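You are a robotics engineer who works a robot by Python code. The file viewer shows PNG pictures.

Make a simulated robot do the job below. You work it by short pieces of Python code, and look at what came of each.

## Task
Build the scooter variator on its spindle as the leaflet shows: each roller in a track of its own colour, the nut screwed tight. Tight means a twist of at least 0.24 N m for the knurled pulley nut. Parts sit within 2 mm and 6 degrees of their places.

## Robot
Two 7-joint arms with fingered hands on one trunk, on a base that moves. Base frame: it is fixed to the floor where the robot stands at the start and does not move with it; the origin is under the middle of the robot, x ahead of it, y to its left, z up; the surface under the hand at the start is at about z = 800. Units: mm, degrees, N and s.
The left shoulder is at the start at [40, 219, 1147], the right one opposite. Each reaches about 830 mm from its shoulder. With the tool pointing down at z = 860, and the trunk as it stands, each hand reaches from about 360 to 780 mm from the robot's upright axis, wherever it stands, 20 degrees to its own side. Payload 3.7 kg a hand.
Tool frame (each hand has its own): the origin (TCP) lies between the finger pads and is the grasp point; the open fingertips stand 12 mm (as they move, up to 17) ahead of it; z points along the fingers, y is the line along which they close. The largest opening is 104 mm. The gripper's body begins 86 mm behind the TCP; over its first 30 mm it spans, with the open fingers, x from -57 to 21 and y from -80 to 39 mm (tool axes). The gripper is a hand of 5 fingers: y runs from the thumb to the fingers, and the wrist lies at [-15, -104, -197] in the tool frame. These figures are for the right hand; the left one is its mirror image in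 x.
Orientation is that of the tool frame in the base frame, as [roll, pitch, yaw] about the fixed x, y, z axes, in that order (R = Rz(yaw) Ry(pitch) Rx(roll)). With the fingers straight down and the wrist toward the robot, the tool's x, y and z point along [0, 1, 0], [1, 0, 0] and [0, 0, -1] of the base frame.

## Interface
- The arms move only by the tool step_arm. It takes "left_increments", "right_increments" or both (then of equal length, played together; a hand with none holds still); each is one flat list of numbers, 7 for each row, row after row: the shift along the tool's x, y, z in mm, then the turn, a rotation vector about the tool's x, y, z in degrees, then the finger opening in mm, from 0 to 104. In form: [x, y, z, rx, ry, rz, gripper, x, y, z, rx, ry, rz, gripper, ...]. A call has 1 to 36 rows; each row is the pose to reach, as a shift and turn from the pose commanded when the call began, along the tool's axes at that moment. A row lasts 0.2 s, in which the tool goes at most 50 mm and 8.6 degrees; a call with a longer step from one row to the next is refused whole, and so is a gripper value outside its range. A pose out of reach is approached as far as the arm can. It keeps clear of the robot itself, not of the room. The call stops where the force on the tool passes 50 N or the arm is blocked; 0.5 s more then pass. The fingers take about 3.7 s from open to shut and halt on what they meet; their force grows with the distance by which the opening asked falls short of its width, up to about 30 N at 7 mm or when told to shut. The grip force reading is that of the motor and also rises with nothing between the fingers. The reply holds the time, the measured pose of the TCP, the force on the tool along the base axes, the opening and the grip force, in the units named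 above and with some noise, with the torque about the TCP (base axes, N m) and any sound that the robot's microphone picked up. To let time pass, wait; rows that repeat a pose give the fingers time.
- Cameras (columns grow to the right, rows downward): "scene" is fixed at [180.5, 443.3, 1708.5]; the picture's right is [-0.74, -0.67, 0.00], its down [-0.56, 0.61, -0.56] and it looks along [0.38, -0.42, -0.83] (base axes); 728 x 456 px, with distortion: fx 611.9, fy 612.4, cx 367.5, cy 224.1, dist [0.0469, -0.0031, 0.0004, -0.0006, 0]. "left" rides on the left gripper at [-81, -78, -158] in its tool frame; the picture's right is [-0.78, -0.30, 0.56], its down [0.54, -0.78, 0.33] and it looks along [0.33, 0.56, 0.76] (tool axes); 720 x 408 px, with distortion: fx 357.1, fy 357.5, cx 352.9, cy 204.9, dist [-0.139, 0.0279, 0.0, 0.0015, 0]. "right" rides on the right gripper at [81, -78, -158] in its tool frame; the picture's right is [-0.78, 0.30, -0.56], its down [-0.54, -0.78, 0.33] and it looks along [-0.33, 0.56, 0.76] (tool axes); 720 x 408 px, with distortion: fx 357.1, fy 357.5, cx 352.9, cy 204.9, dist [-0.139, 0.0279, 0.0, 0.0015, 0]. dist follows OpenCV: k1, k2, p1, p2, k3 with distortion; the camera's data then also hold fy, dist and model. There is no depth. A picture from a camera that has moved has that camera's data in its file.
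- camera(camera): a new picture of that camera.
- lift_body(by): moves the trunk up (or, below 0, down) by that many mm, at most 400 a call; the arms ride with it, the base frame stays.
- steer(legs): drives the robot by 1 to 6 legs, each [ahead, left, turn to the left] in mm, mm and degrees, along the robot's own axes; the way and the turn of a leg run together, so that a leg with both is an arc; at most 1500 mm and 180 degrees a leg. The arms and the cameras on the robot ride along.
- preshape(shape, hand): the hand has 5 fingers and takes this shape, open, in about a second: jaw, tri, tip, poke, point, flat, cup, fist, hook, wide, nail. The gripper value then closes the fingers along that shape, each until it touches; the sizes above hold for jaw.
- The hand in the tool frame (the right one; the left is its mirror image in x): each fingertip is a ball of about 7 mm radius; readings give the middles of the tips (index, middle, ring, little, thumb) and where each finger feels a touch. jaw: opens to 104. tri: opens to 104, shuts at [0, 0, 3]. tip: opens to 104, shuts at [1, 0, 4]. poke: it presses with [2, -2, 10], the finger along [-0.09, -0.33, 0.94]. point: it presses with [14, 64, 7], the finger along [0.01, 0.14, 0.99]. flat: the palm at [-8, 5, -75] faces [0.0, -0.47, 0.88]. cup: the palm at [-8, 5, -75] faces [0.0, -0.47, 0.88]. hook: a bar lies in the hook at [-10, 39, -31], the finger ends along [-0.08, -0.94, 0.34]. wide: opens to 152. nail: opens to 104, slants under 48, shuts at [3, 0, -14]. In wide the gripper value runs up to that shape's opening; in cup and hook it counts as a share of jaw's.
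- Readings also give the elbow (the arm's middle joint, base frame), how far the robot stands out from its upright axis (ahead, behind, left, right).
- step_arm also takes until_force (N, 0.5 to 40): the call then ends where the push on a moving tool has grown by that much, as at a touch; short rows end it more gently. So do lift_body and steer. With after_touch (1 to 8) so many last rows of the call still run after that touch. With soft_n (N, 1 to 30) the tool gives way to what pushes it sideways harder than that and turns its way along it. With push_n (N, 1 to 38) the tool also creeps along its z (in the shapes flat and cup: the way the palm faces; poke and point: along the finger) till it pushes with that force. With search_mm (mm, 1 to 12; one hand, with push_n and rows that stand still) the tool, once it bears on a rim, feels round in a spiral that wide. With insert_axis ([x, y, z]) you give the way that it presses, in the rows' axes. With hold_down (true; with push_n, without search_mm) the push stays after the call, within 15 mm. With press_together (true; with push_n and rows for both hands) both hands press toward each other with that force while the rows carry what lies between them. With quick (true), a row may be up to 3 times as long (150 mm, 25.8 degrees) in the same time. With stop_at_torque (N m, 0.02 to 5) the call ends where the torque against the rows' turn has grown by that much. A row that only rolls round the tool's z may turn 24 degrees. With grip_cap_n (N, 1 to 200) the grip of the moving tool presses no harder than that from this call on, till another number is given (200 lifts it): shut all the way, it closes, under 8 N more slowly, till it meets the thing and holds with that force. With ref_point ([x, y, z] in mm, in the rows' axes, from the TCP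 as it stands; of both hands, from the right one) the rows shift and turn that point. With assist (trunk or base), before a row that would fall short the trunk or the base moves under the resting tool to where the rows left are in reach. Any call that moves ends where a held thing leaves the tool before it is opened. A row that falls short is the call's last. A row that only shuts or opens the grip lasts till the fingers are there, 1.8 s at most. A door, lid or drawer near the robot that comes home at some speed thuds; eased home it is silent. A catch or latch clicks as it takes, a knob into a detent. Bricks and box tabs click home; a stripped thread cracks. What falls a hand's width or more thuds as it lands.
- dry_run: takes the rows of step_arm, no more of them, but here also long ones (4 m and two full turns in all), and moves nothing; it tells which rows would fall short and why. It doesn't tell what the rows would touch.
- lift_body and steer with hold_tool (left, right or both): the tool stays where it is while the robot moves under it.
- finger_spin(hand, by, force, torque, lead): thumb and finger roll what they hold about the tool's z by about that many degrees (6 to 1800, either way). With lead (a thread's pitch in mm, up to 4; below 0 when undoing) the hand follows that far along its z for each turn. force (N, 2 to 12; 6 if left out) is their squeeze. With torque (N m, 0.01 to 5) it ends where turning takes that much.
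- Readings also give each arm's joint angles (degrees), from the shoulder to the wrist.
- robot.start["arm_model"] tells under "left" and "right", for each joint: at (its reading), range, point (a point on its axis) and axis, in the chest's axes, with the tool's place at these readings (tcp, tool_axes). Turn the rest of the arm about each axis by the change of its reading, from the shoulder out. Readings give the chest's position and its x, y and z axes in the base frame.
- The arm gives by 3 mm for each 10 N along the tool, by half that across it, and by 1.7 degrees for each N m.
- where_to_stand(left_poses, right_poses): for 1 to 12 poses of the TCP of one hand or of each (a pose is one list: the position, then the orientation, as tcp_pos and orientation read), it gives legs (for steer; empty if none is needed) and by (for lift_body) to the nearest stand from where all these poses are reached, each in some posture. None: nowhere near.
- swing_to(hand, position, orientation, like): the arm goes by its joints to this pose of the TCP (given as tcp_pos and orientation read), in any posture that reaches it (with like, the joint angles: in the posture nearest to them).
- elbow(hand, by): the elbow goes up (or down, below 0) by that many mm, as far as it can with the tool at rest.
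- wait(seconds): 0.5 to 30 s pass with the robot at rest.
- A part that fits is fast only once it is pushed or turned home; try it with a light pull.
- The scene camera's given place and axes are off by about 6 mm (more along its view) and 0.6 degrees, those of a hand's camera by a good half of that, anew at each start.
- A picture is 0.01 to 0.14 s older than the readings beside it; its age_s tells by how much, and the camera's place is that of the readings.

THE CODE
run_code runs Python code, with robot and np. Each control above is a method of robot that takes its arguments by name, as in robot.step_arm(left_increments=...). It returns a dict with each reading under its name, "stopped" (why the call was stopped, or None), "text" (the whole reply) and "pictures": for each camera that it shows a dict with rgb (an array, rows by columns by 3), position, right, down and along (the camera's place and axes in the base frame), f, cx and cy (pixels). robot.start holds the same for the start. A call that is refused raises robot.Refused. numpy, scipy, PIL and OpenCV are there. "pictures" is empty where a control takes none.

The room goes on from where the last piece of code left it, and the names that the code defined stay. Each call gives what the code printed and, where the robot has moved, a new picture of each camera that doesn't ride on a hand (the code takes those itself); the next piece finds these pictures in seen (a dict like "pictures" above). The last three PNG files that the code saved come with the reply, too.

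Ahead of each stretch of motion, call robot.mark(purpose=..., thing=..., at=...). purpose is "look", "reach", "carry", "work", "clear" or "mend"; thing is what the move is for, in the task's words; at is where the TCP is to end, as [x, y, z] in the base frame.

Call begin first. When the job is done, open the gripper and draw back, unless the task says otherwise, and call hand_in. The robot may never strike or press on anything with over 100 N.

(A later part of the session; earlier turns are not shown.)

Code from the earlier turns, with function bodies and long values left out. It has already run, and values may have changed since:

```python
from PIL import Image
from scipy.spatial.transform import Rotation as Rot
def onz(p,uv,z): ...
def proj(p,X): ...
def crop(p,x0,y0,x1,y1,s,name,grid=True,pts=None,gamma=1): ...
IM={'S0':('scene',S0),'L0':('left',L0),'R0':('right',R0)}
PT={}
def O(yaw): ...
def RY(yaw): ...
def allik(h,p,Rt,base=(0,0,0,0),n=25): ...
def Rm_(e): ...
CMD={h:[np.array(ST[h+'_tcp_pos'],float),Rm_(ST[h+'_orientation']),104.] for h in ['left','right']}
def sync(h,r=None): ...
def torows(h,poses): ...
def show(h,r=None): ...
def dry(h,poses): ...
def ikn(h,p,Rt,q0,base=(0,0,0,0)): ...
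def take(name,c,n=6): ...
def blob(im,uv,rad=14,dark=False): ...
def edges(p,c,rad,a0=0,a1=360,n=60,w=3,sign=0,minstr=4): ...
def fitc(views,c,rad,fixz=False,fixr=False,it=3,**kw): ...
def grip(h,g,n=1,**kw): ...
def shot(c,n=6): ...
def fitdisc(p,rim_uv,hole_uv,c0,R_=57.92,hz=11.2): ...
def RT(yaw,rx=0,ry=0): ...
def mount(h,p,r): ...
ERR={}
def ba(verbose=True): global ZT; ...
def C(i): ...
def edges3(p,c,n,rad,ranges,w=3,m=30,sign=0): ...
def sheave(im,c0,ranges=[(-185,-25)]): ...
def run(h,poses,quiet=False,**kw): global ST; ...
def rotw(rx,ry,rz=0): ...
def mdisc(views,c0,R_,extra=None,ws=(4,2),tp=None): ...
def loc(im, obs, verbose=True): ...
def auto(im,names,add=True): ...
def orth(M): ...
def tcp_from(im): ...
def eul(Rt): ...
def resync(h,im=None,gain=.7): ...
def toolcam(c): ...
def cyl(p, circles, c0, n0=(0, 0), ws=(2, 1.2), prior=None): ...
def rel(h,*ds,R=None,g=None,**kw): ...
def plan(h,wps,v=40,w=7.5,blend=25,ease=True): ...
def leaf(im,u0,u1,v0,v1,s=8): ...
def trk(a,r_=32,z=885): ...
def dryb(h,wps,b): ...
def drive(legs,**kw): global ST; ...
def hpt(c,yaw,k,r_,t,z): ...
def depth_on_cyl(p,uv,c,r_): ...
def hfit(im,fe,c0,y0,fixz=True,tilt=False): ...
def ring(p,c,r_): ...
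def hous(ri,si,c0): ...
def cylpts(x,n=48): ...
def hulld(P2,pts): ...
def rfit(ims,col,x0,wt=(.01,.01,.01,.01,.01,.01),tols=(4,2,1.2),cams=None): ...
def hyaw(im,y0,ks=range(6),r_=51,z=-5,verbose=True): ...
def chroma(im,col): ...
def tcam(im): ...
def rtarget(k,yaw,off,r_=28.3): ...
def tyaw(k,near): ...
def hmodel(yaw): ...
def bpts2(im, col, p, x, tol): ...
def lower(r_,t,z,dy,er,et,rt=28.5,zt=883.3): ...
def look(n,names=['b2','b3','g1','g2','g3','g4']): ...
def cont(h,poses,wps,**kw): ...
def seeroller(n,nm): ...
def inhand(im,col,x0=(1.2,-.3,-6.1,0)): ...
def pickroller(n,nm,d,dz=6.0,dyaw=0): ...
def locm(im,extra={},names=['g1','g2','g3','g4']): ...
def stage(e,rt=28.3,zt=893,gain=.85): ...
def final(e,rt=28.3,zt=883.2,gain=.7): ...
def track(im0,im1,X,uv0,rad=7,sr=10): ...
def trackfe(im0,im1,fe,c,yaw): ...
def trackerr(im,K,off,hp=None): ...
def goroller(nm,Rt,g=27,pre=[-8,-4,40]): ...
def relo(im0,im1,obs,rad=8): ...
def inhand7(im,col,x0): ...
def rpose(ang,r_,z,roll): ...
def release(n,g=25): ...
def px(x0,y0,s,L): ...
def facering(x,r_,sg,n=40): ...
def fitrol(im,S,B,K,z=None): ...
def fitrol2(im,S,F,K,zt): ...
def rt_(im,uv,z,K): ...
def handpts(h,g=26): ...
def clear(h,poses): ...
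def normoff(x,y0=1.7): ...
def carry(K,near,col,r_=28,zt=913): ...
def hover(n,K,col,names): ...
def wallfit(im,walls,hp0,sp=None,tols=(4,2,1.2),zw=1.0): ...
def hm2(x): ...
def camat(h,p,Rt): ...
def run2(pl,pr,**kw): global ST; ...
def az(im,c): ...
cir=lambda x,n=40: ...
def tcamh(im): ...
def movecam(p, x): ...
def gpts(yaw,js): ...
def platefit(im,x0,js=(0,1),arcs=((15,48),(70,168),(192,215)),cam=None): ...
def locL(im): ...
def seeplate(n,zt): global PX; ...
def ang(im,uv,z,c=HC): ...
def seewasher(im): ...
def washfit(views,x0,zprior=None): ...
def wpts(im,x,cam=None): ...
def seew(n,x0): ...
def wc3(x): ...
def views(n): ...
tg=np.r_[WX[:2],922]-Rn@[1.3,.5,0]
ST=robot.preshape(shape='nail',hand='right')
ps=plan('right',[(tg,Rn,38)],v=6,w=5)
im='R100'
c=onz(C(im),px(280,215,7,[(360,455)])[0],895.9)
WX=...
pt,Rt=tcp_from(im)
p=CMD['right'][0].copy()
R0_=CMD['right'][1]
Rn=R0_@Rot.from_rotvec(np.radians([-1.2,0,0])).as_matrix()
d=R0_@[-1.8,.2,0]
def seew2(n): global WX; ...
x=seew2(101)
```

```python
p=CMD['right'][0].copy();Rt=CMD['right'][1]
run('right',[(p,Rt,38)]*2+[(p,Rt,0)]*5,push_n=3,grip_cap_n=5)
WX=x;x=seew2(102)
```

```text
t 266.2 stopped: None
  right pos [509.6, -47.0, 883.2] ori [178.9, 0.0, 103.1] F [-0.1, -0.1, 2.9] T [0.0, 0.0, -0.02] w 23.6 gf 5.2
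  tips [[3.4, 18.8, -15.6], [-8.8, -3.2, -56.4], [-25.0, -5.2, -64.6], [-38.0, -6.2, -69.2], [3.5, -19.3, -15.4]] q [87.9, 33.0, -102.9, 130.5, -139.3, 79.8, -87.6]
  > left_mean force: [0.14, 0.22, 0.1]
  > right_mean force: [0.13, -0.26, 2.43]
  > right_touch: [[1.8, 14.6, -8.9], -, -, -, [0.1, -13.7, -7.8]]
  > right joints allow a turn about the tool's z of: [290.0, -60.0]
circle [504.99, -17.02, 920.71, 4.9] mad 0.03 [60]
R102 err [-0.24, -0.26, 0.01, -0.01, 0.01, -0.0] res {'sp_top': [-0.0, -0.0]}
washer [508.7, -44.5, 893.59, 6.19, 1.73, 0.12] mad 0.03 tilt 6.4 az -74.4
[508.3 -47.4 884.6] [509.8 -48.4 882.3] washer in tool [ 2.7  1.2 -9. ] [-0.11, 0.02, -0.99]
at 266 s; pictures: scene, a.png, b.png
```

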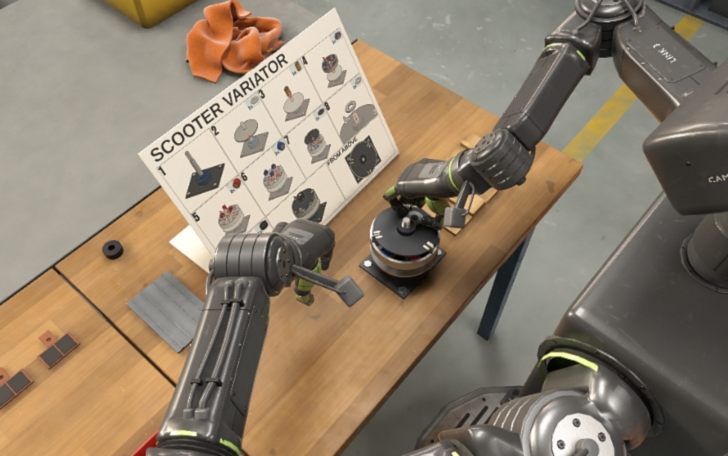

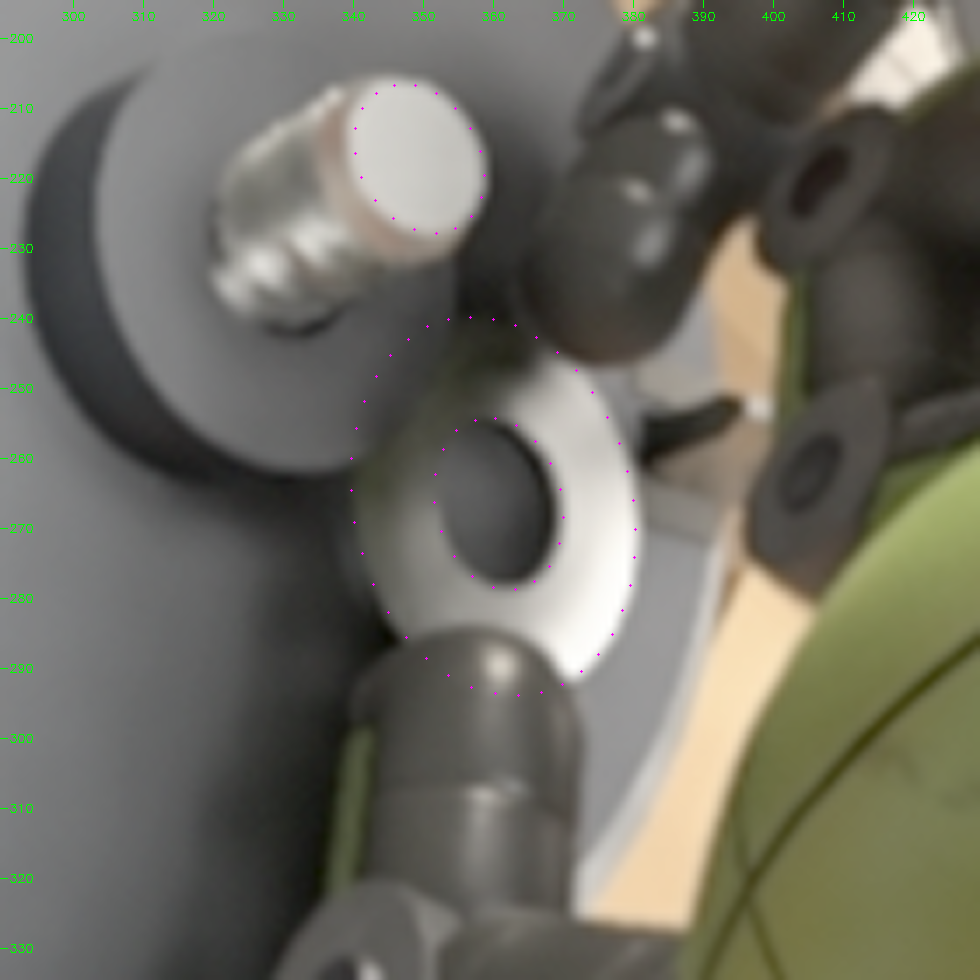

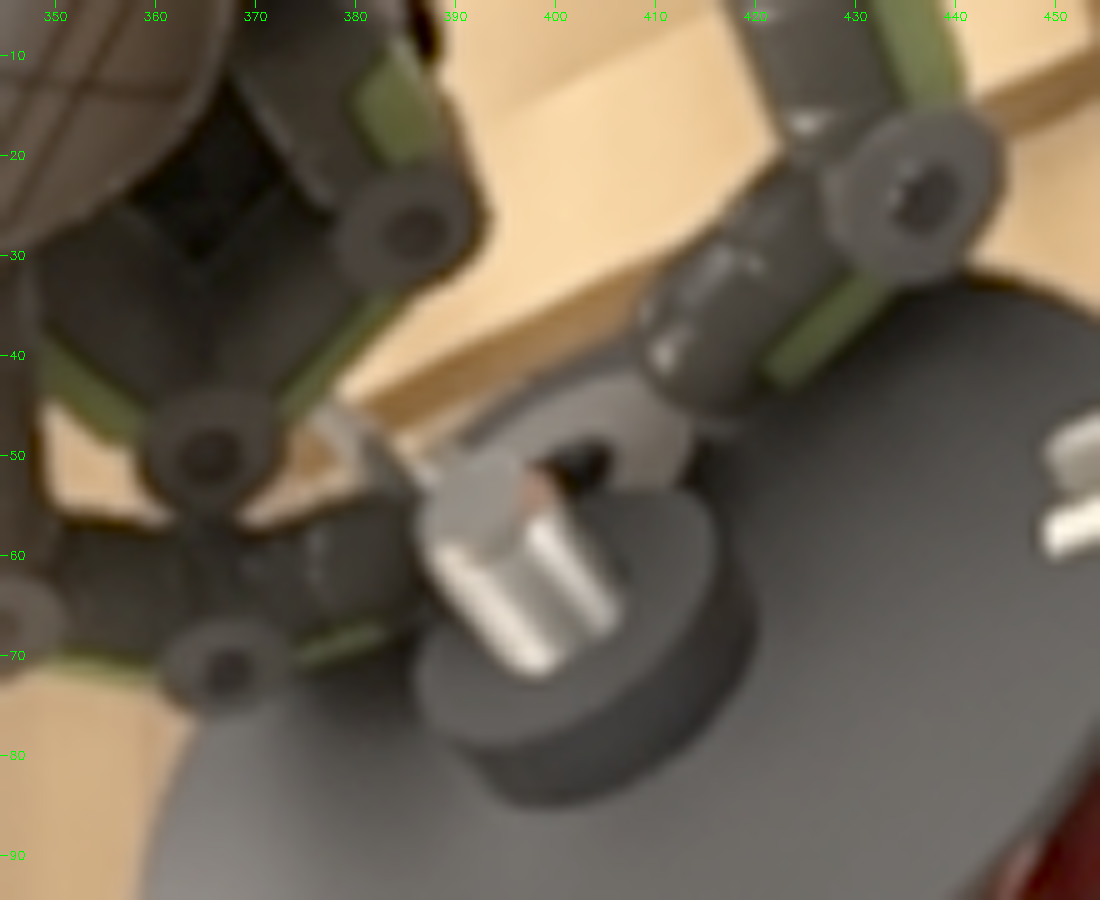

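```python
p=CMD['right'][0].copy();Rt=CMD['right'][1]
run('right',[(p+[0,0,z]-k*Rt[:,0],Rt,0) for z,k in((2.5,0),(6,.3),(11,1),(16,1.2))])
take('R103','right');take('L103','left');locL('L103')
WH,wn=washfit([(tcamh('R103'),[(14.1,-140,-45,0),(6.4,0,360,0)],1)],[1.2,2.7,9,6,0,0],9.5)
crop(IM['R103'][1],290,195,430,335,7,'a.png',gamma=.6,pts=wpts('R103',WH,tcamh('R103')));crop(IM['L103'][1],345,5,455,95,10,'b.png',gamma=.6)
```

```text
t 267.6 stopped: None
  right pos [509.0, -48.5, 898.9] ori [178.9, 0.0, 103.1] F [-0.1, -0.4, -0.6] T [0.03, 0.01, 0.0] w 22.7 gf 3.2
  tips [[2.8, 19.0, -14.1], [-9.3, -3.5, -53.8], [-24.7, -5.4, -62.3], [-36.9, -7.1, -67.5], [2.4, -18.2, -14.7]] q [89.7, 33.4, -101.4, 131.2, -136.5, 80.5, -88.3]
  > right_touch: [[-2.1, 14.4, -8.0], -, -, -, [0.2, -13.0, -8.6]]
  > right joints allow a turn about the tool's z of: [290.0, -50.0]
L103 err [-0.3, 1.25, -0.39, 0.11, 0.04, -0.05] res {'q413': [-0.3, 0.1], 'q484': [0.2, 0.2], 'q498': [0.3, -0.0], 'q408': [-0.2, -0.0]}
washer [0.91, 3.06, 9.38, 1.1, 4.31, 0.08] mad 0.04 tilt 4.4 az -14.3
at 268 s; pictures: scene, a.png, b.png
```

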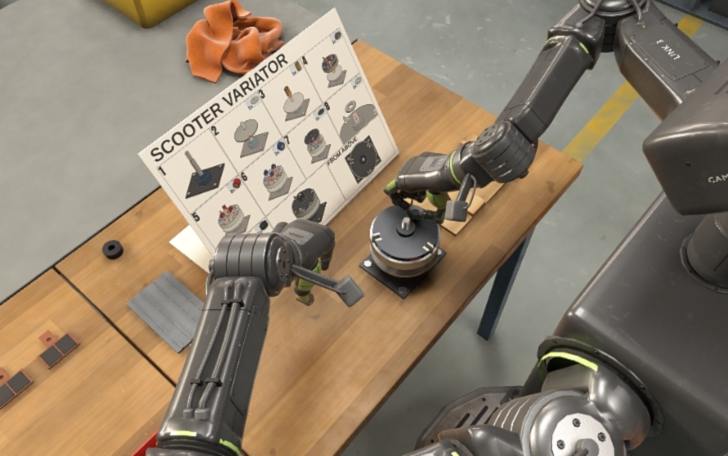

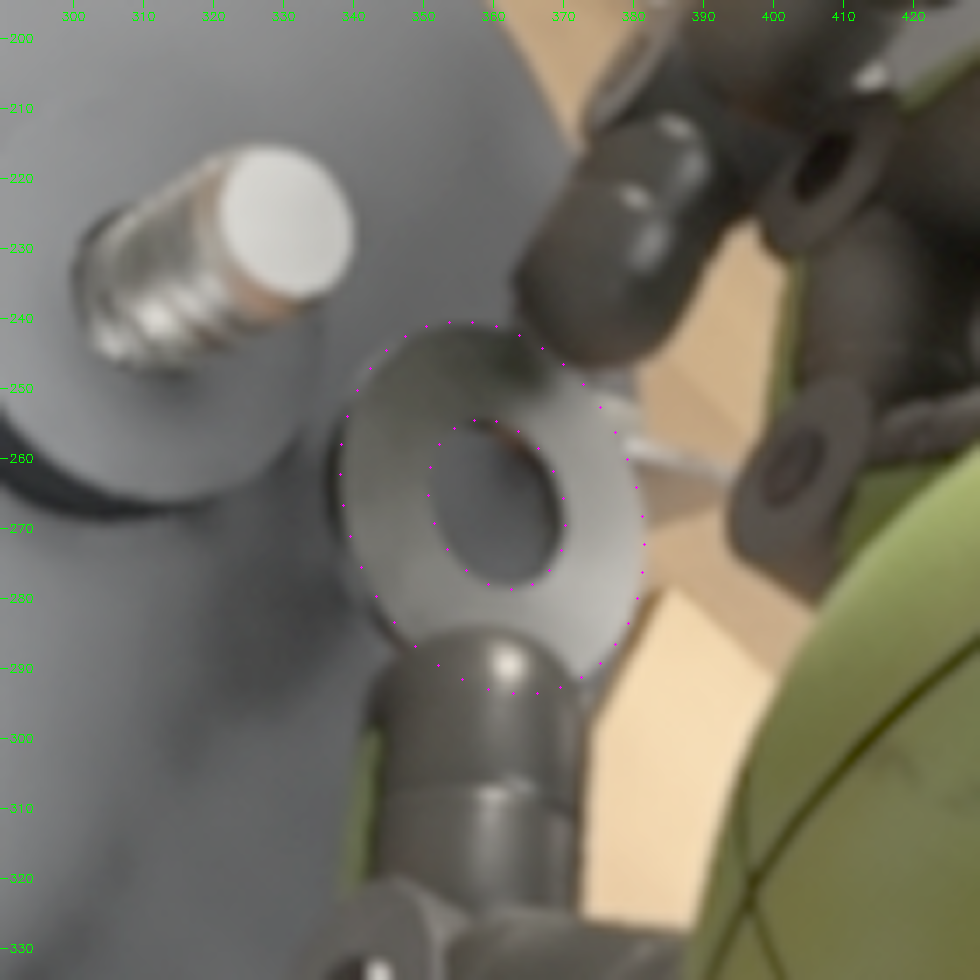

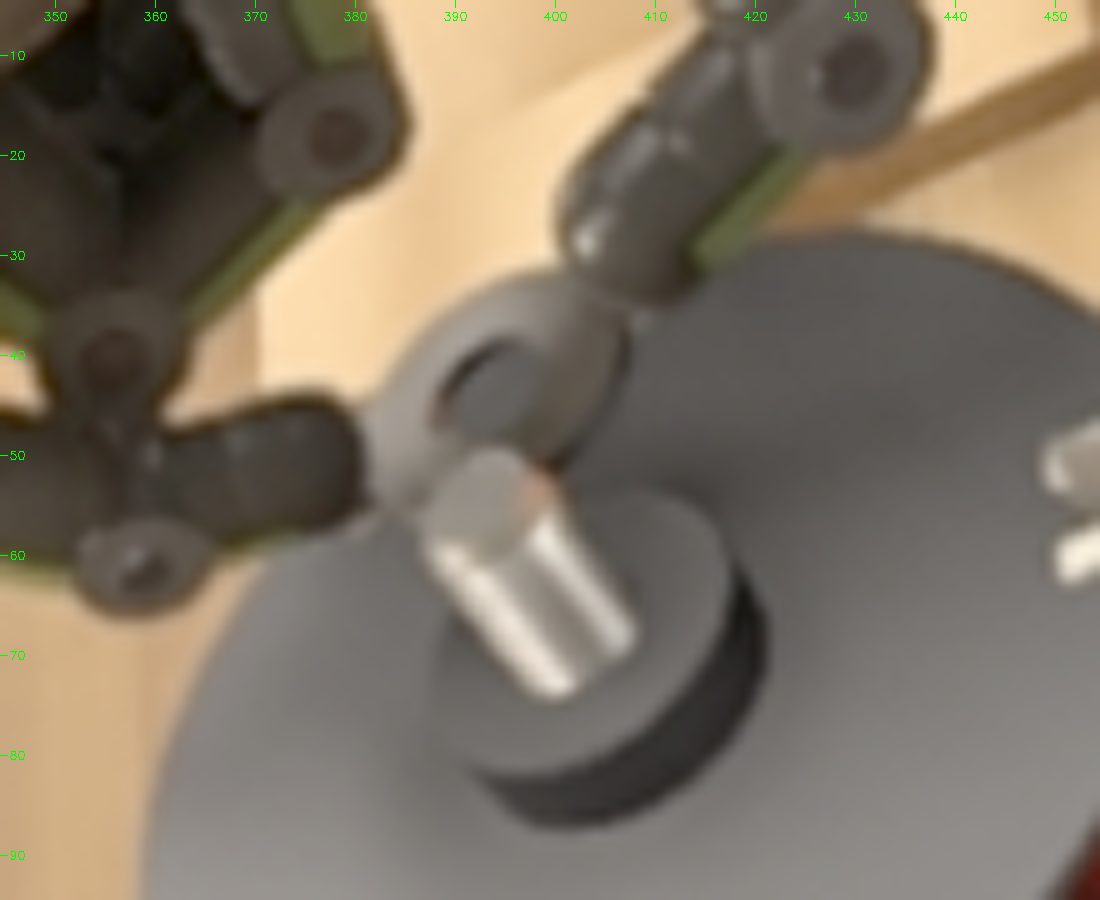

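```python
p=CMD['right'][0].copy();Rn=RT(103,-3.8,0.5);tg=np.array([505,-16.6,926])-Rn@[3.06,.9,-9.4]+[1,-.6,-1]
robot.mark(purpose='carry',thing='washer',at=[505,-20,905])
run('right',plan('right',[(np.r_[p[:2],tg[2]+2],Rn,None),(tg+[0,0,1.5],Rn,None),(tg,Rn,None)],v=9,blend=7))
def seew3(n):
    global WH
    im='R%d'%n;take(im,'right');L_='L%d'%n;take(L_,'left');locL(L_)
    WH,wn=washfit([(tcamh(im),[(14.1,-140,-45,0),(6.4,-160,20,0)],1)],WH,9.4)
    pt,Rt=tcp_from(im);c=pt+Rt@[WH[1],WH[0],-WH[2]];print('washer',c,'normal',np.round(Rt@RY(90).T@wn,3).tolist())
    a=crop(IM[im][1],310,225,400,315,10,None,gamma=.6,pts=wpts(im,WH,tcamh(im)));b=crop(IM[L_][1],360,25,420,85,15,None,gamma=.6);Image.fromarray(np.hstack([a,b])).save('a.png');return c
c=seew3(104)
```

```text
t 269.9 stopped: None
  right pos [504.9, -19.2, 915.5] ori [176.3, -0.6, 103.0] F [-0.3, -0.3, 0.3] T [-0.02, 0.01, -0.03] w 22.8 gf 3.0
  tips [[2.2, 18.1, -13.8], [-8.9, -4.1, -53.8], [-25.2, -4.7, -61.0], [-36.9, -7.1, -67.5], [2.4, -18.2, -14.7]] q [90.5, 27.9, -99.5, 131.1, -136.8, 84.5, -84.4]
  > right_touch: [[-2.6, 12.8, -8.9], -, -, -, [-1.2, -13.2, -6.3]]
  > right joints allow a turn about the tool's z of: [290.0, -60.0]
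L104 err [-0.69, 1.39, -0.41, 0.13, 0.08, -0.05] res {'q413': [-0.3, 0.1], 'q484': [0.2, 0.1], 'q498': [0.3, 0.0], 'q408': [-0.3, -0.0]}
washer [-0.29, 4.52, 9.46, -7.1, 4.38, 0.3] mad 0.06 tilt 8.3 az 58.3
washer [502.5 -15.1 924.2] normal [-0.015, 0.114, 0.993]
at 270 s; pictures: scene, a.png
```

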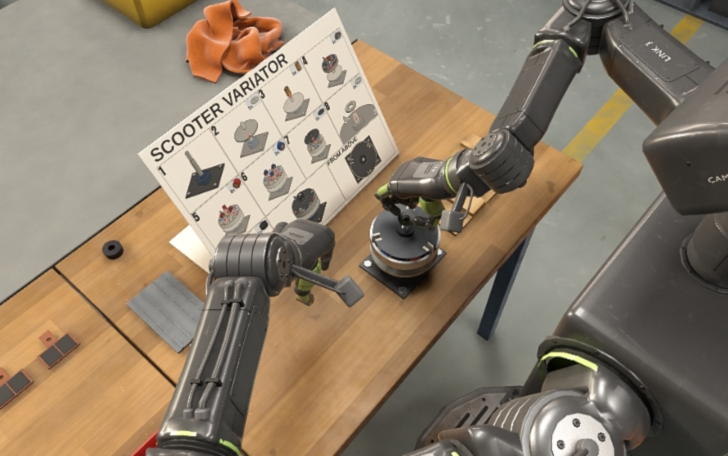

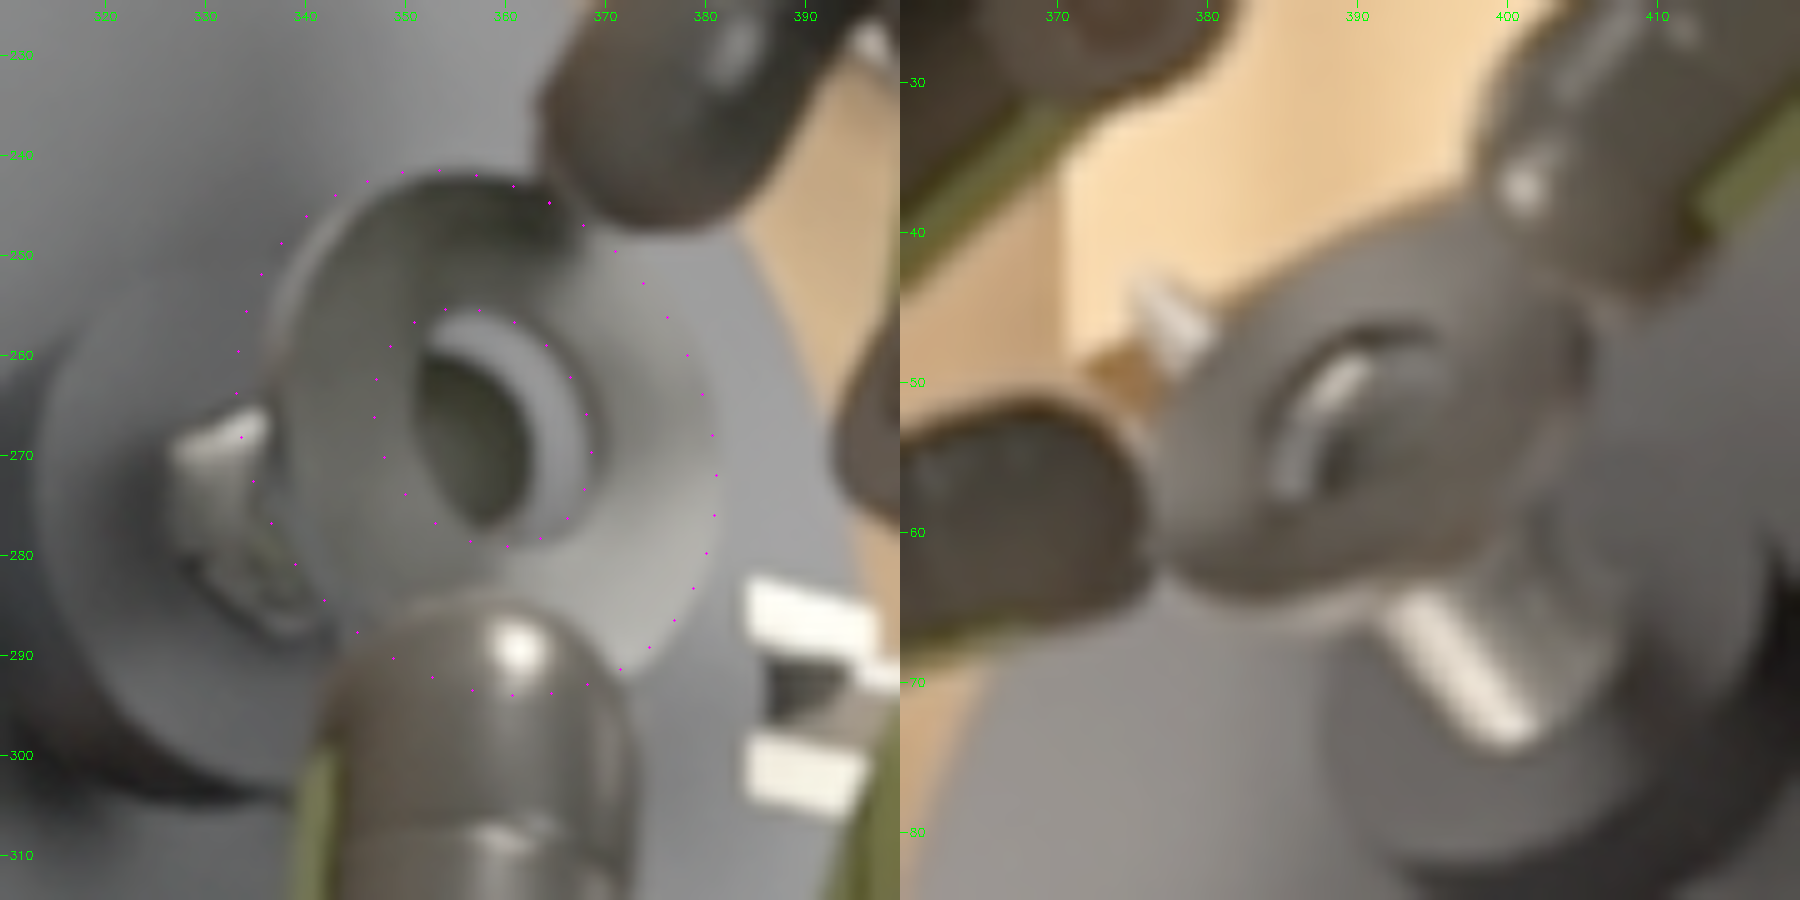

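```python
def woff(n,ur0=(360.4,267.4),show_=True):
    im='R%d'%n;L_='L%d'%n;ERR.pop(im,None);pt,Rt=tcp_from(im);z=pt[2]+9.4
    c=onz(C(im),ur0,z)
    xs,_=fitc([(C(im),-95,5)],np.r_[c[:2],920.7],4.9,fixz=True,fixr=True,w=2,sign=1)
    xh,_=fitc([(C(im),130,185)],np.r_[xs[:2],903],14.9,fixz=True,fixr=True,w=1.5,sign=-1)
    xl,_=fitc([(C(L_),-110,-50),(C(L_),30,150)],np.r_[505,-16.6,z],14.1,fixz=True,fixr=True,w=1.5,sign=1);ul=proj(C(L_),xl[:3])
    print('z by pose',z.round(1),ST['right_tcp_pos'][2]+10.2)
    for zz in (z-1,z,z+1,z+2): print(round(zz,1),onz(C(im),ur0,zz)-xs[:3],onz(C(L_),ul,zz)-PT['sp_top'])
    a=crop(IM[im][1],310,225,400,315,10,None,gamma=.6,pts=proj(C(im),np.r_[cir(xs),cir(np.r_[c,6.4]),cir(xh)]));b=crop(IM[L_][1],360,25,420,85,15,None,gamma=.6,pts=proj(C(L_),np.r_[cir(xl),cir(np.r_[xl[:3],6.4]),cir(np.r_[PT['sp_top'],4.9])]));Image.fromarray(np.hstack([a,b])).save('a.png')
woff(104)
print(onz(C('L103'),px(345,5,10,[(480,498)])[0],920.7))
for i in('L95','L98','L99'): fitc([(C(i),0,360)],PT['sp_top'],4.9,fixz=True,w=1.2)
```

```text
circle [503.3, -15.85, 920.7, 4.9] mad 0.05 [60]
circle [503.02, -15.23, 903.0, 14.9] mad 0.05 [60]
circle [504.6, -18.07, 924.19, 14.1] mad 0.09 [60, 53]
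z by pose 924.2 925.7
923.2 [ 0.9 -1.   2.5] [ 0.1 -2.6  2.5]
924.2 [ 0.2 -0.6  3.5] [-0.4 -1.5  3.5]
925.2 [-0.5 -0.2  4.5] [-0.9 -0.3  4.5]
926.2 [-1.3  0.2  5.5] [-1.4  0.9  5.5]
[504.4 -17.6 920.7]
circle [505.06, -17.28, 920.71, 5.11] mad 0.06 [60]
circle [505.06, -17.31, 920.71, 5.14] mad 0.09 [60]
circle [505.17, -17.13, 920.71, 5.16] mad 0.07 [60]
at 270 s; pictures: a.png
```

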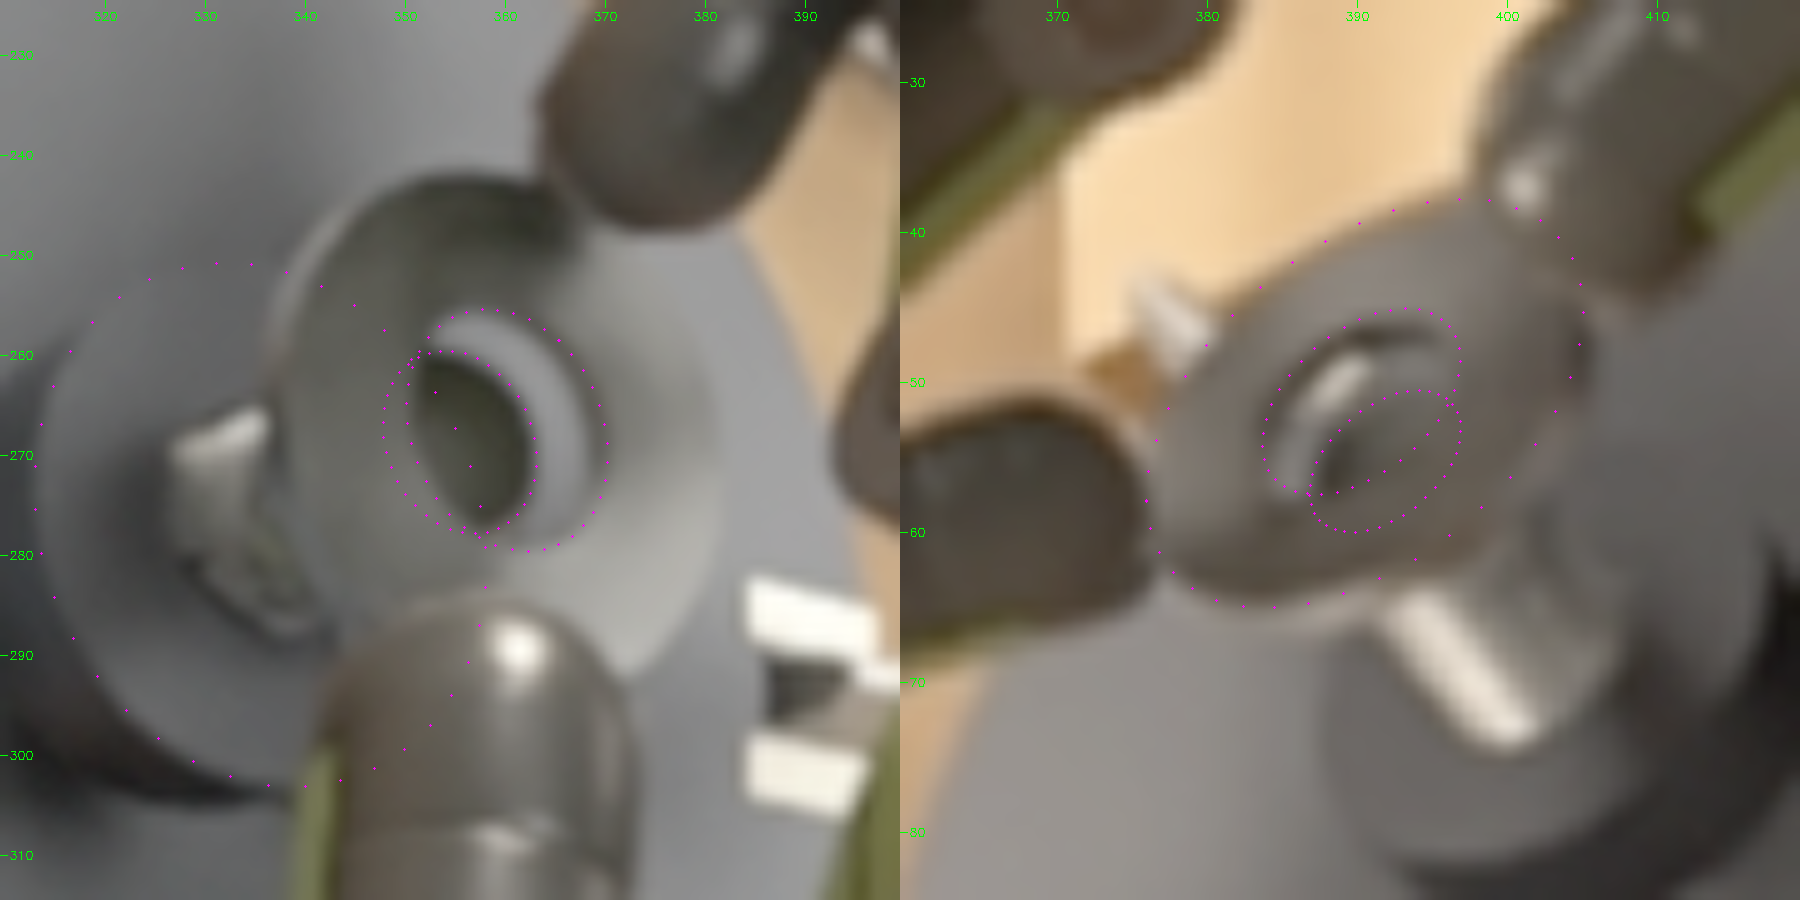

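```python
run('right',rel('right',[.4,.25,-2.8],v=1.5,ease=False),until_force=1.5)
take('R105','right');take('L105','left');locL('L105');woff(105)
a=crop(IM['R105'][1],310,225,400,315,10,None,gamma=.6);b=crop(IM['L105'][1],360,25,420,85,15,None,gamma=.6);Image.fromarray(np.hstack([a,b])).save('b.png')
```

```text
t 270.6 stopped: None
  right pos [506.9, -18.9, 913.7] ori [176.3, -0.6, 103.0] F [0.2, 0.5, -0.1] T [0.01, 0.01, -0.01] w 23.0 gf 2.7
  tips [[3.5, 18.2, -14.6], [-8.7, -3.4, -53.1], [-25.2, -4.7, -61.0], [-36.9, -7.1, -67.5], [1.8, -19.9, -14.7]] q [90.2, 27.7, -99.7, 130.8, -137.1, 84.3, -84.4]
  > right_touch: [[-1.6, 12.8, -9.4], -, -, -, [0.4, -14.3, -6.6]]
  > right joints allow a turn about the tool's z of: [290.0, -60.0]
L105 err [-0.68, 1.42, -0.27, 0.12, 0.08, -0.07] res {'q413': [-0.3, 0.0], 'q484': [0.2, 0.3], 'q498': [0.2, -0.0], 'q408': [-0.3, -0.1]}
circle [505.63, -17.04, 920.7, 4.9] mad 0.05 [53]
circle [504.9, -17.58, 903.0, 14.9] mad 0.12 [39]
circle [504.65, -17.15, 923.06, 14.1] mad 0.34 [42, 56]
z by pose 923.1 923.9000000000001
922.1 [ 0.8 -0.2  1.4] [ 0.1 -1.7  1.4]
923.1 [0.1 0.2 2.4] [-0.4 -0.5  2.4]
924.1 [-0.7  0.6  3.4] [-0.9  0.6  3.4]
925.1 [-1.4  1.1  4.4] [-1.4  1.8  4.4]
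at 271 s; pictures: scene, a.png, b.png
```

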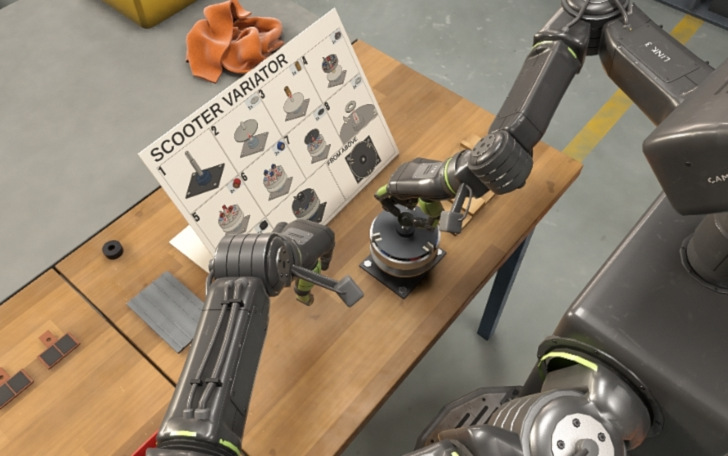

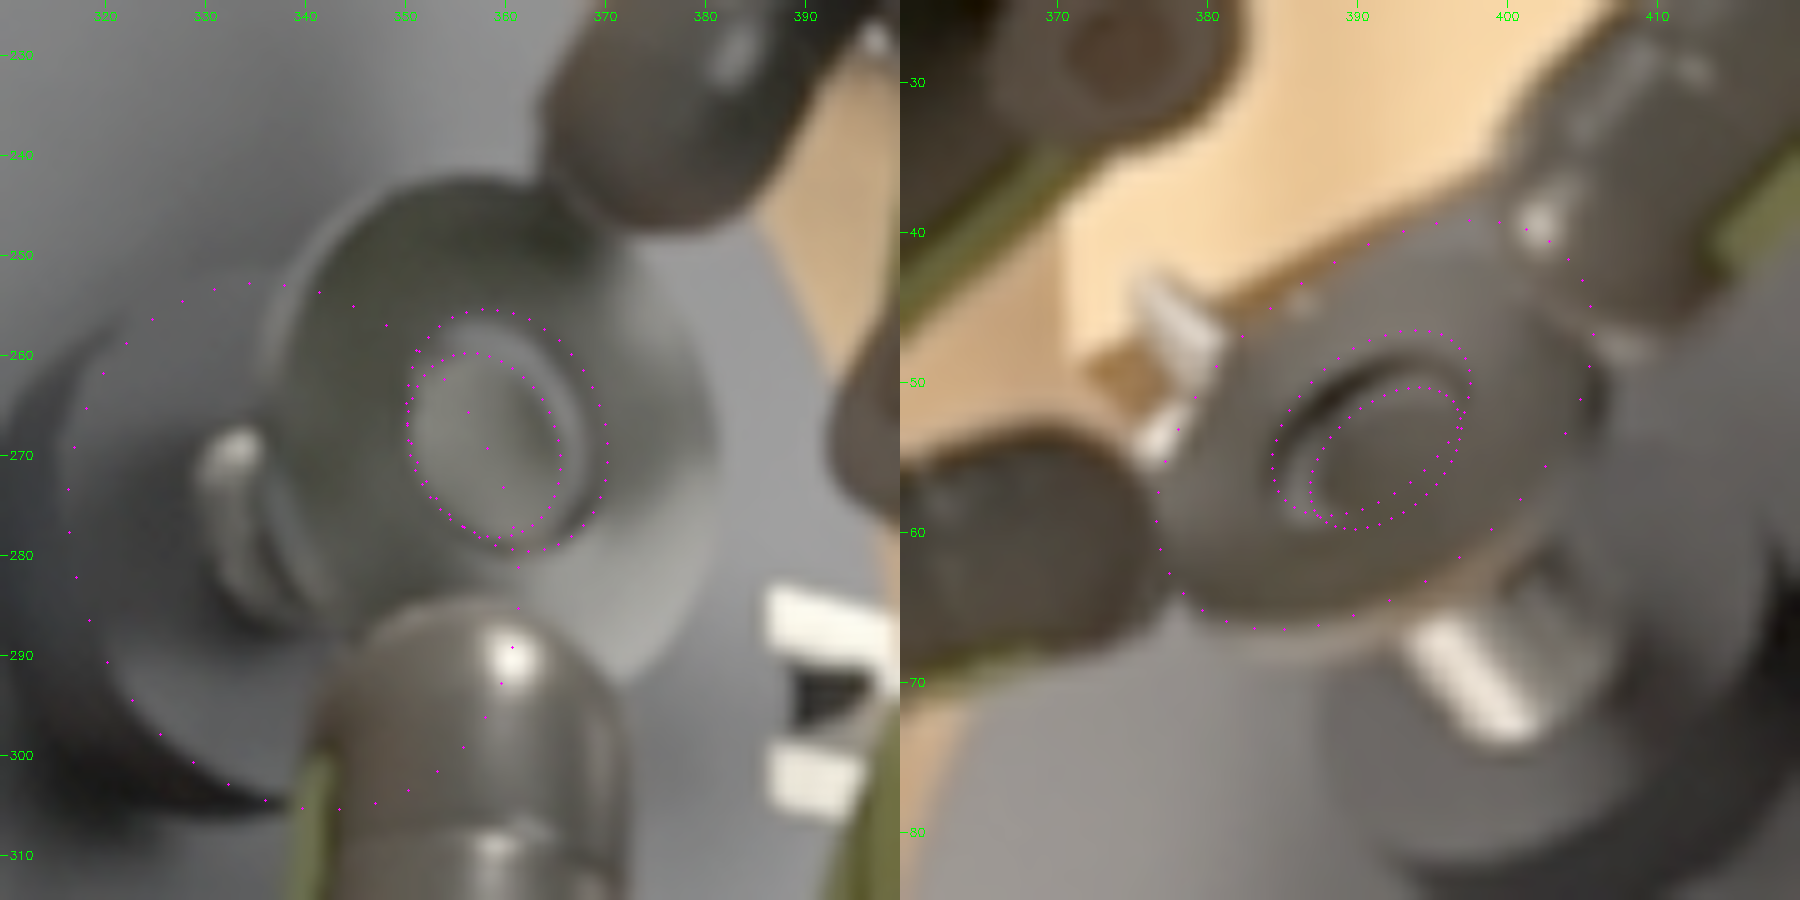

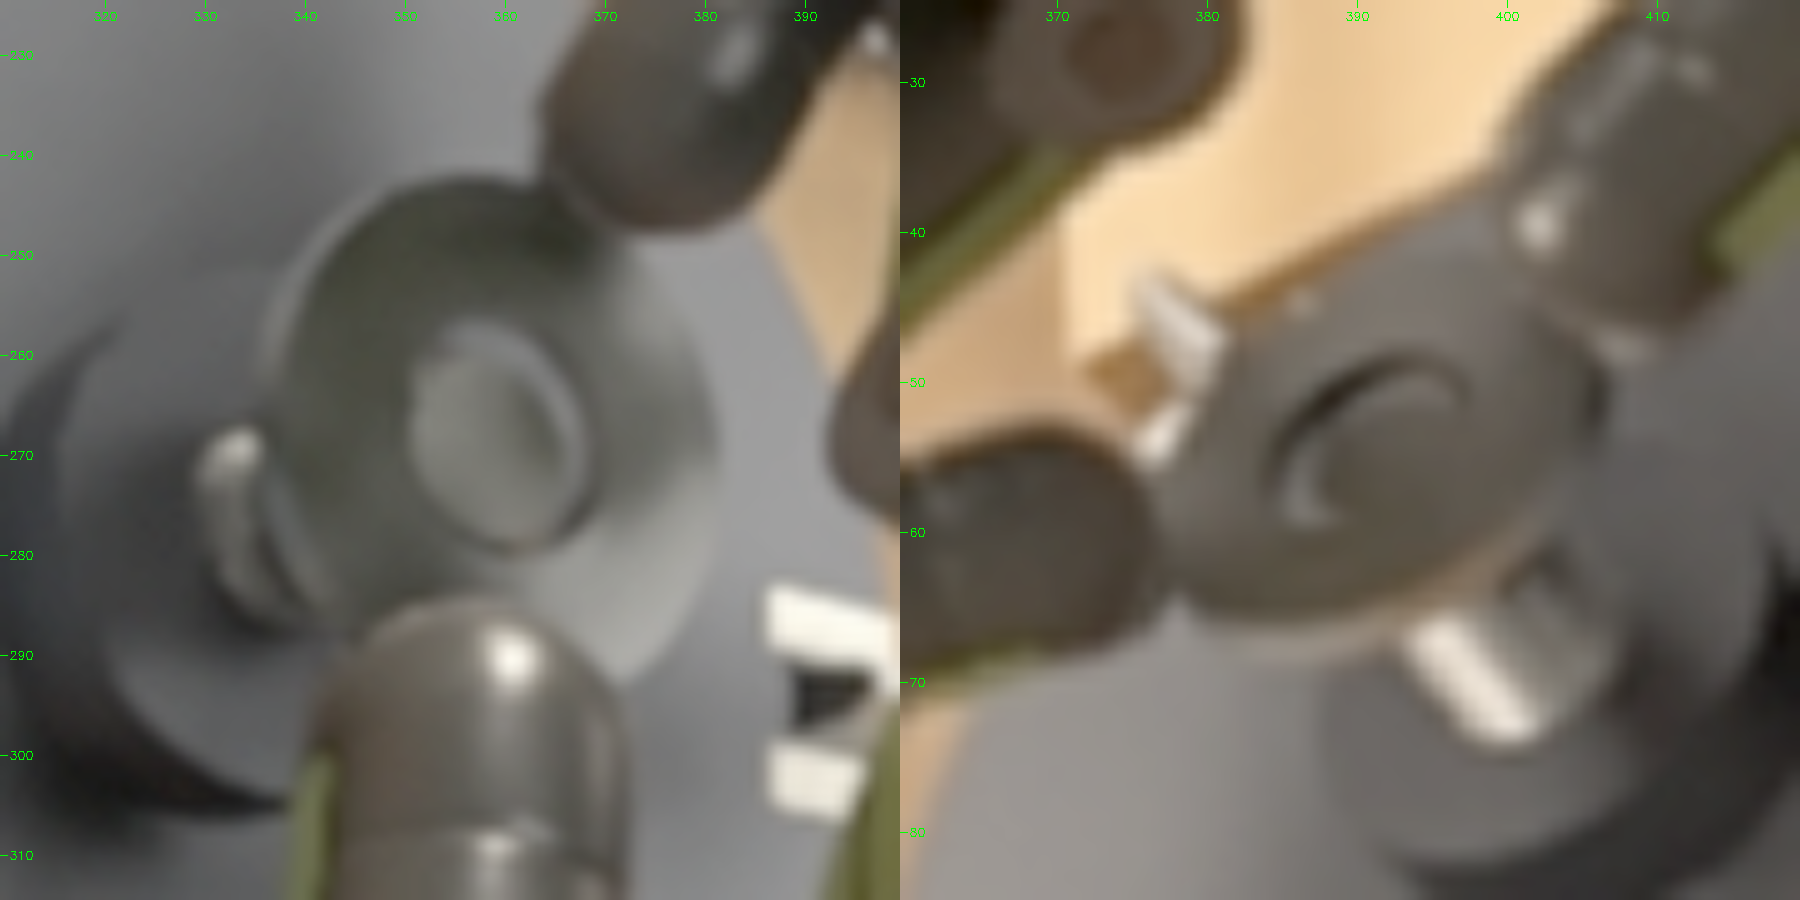

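```python
run('right',rel('right',[0,0,-2.5],v=1.3,ease=False),until_force=1.5)
def pair(n):
    take('R%d'%n,'right');take('L%d'%n,'left')
    a=crop(IM['R%d'%n][1],310,225,400,315,10,None,gamma=.6);b=crop(IM['L%d'%n][1],360,25,435,100,12,None,gamma=.6);Image.fromarray(np.hstack([a,b])).save('b.png')
pair(106)
```

```text
t 271.5 stopped: None
  right pos [507.6, -18.2, 911.3] ori [176.3, -0.6, 103.0] F [-0.1, -0.8, 0.1] T [0.0, 0.03, 0.01] w 23.0 gf 2.6
  tips [[3.5, 18.2, -14.6], [-8.7, -3.4, -53.1], [-25.2, -4.7, -61.0], [-36.9, -7.1, -67.5], [1.8, -19.9, -14.7]] q [89.9, 27.6, -100.0, 130.6, -137.7, 84.2, -84.3]
  > right_touch: [[-2.0, 13.2, -9.7], -, -, -, [0.0, -13.4, -6.9]]
  > right joints allow a turn about the tool's z of: [290.0, -60.0]
at 272 s; pictures: scene, b.png
```

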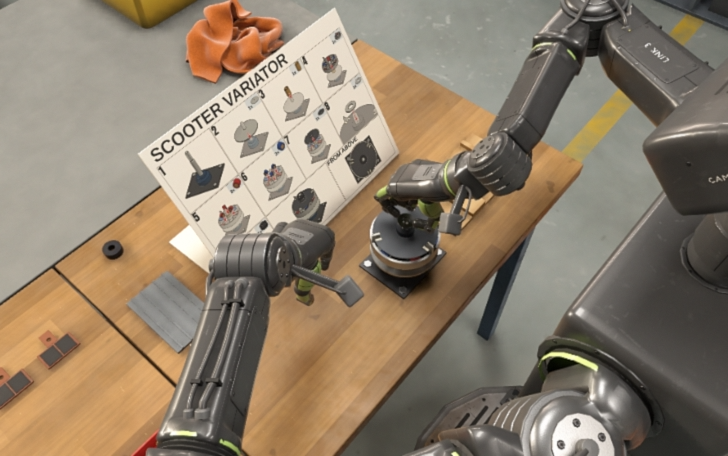

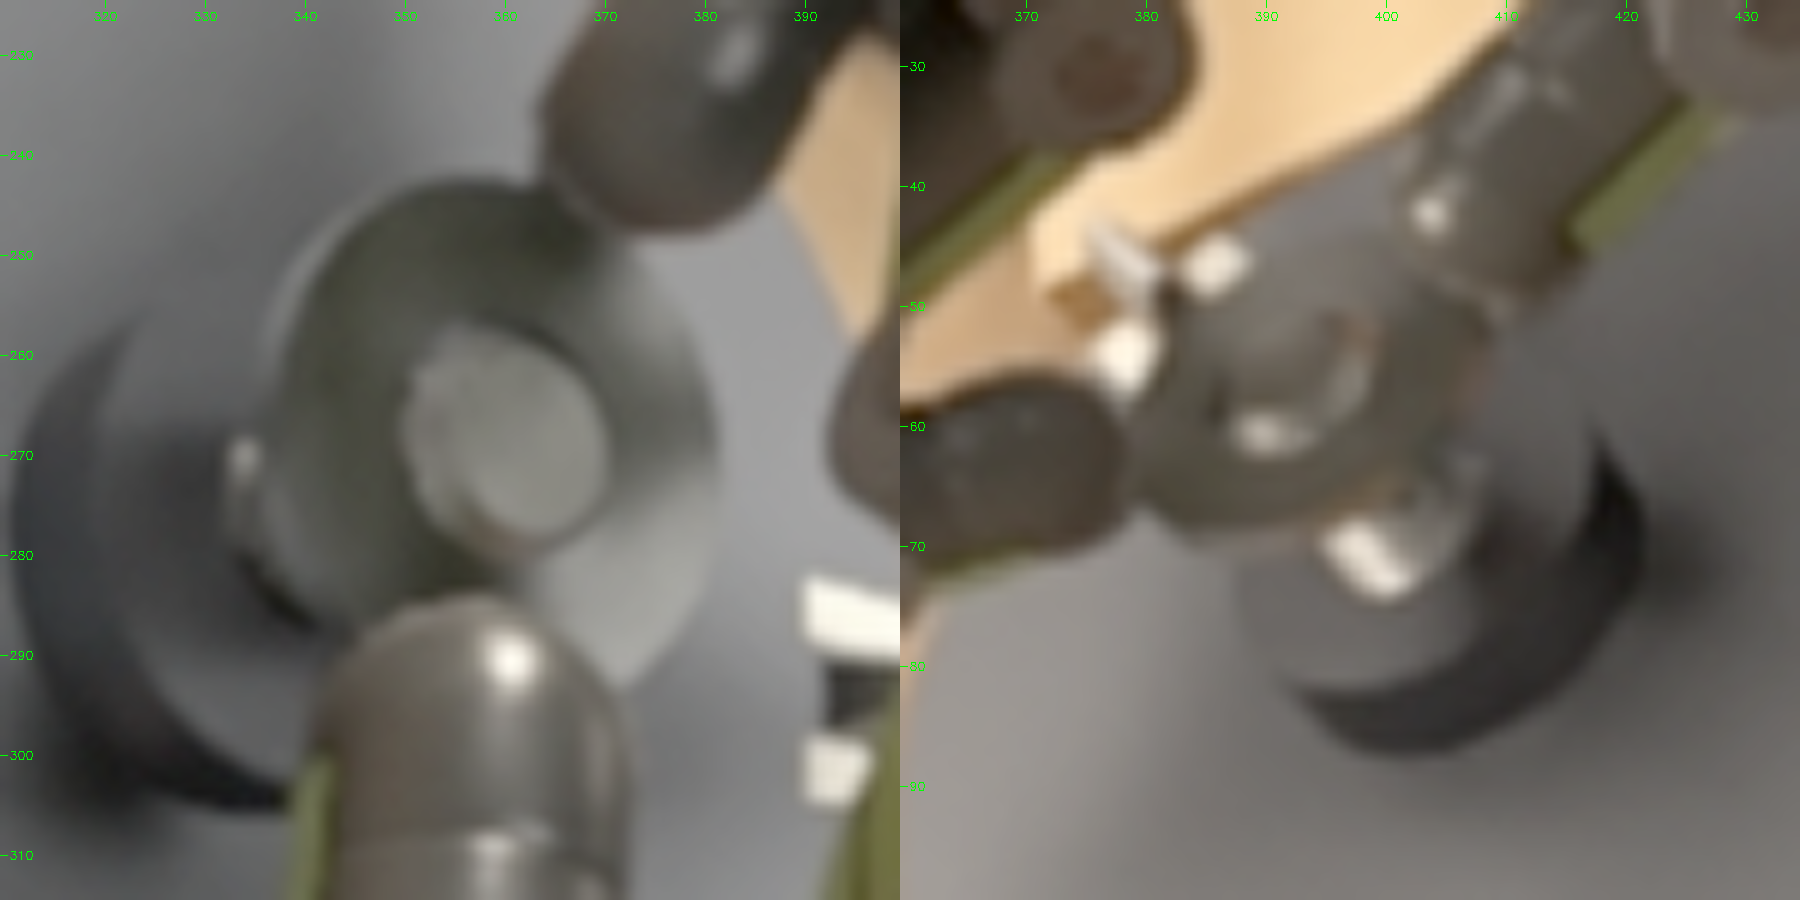

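```python
run('right',rel('right',[-.1,0,-10],v=2,ease=False),until_force=1.5)
robot.mark(purpose='clear',thing='washer',at=[505,-20,945])
grip('right',38,2)
pair(107)
```

```text
t 273.2 stopped: None
  right pos [505.9, -18.9, 900.7] ori [176.3, -0.6, 103.0] F [-0.3, -0.2, 0.5] T [-0.01, 0.0, -0.01] w 23.0 gf 3.0
  tips [[3.5, 18.2, -14.6], [-8.7, -3.4, -53.1], [-25.2, -4.7, -61.0], [-36.9, -7.1, -67.5], [1.8, -19.9, -14.7]] q [88.8, 27.6, -101.0, 130.5, -139.5, 83.9, -83.8]
  > right_touch: [[-1.7, 13.3, -9.6], -, -, -, [0.3, -14.4, -6.6]]
  > right joints allow a turn about the tool's z of: [290.0, -60.0]
t 274.7 stopped: None
  right pos [506.0, -19.0, 900.8] ori [176.3, -0.6, 103.0] F [-1.0, -0.1, -0.5] T [0.01, 0.02, 0.01] w 38.7 gf 0.0
  tips [[1.7, 25.6, -14.0], [-9.3, -3.6, -47.2], [-24.7, -6.7, -56.0], [-35.7, -9.2, -62.2], [0.7, -27.4, -15.0]] q [88.8, 27.6, -101.0, 130.5, -139.5, 83.9, -83.8]
  > left_mean force: [-0.06, 0.05, 0.07]
  > right_mean force: [-0.14, 0.05, 0.0]
  > right joints allow a turn about the tool's z of: [290.0, -60.0]
at 275 s; pictures: scene, b.png
```

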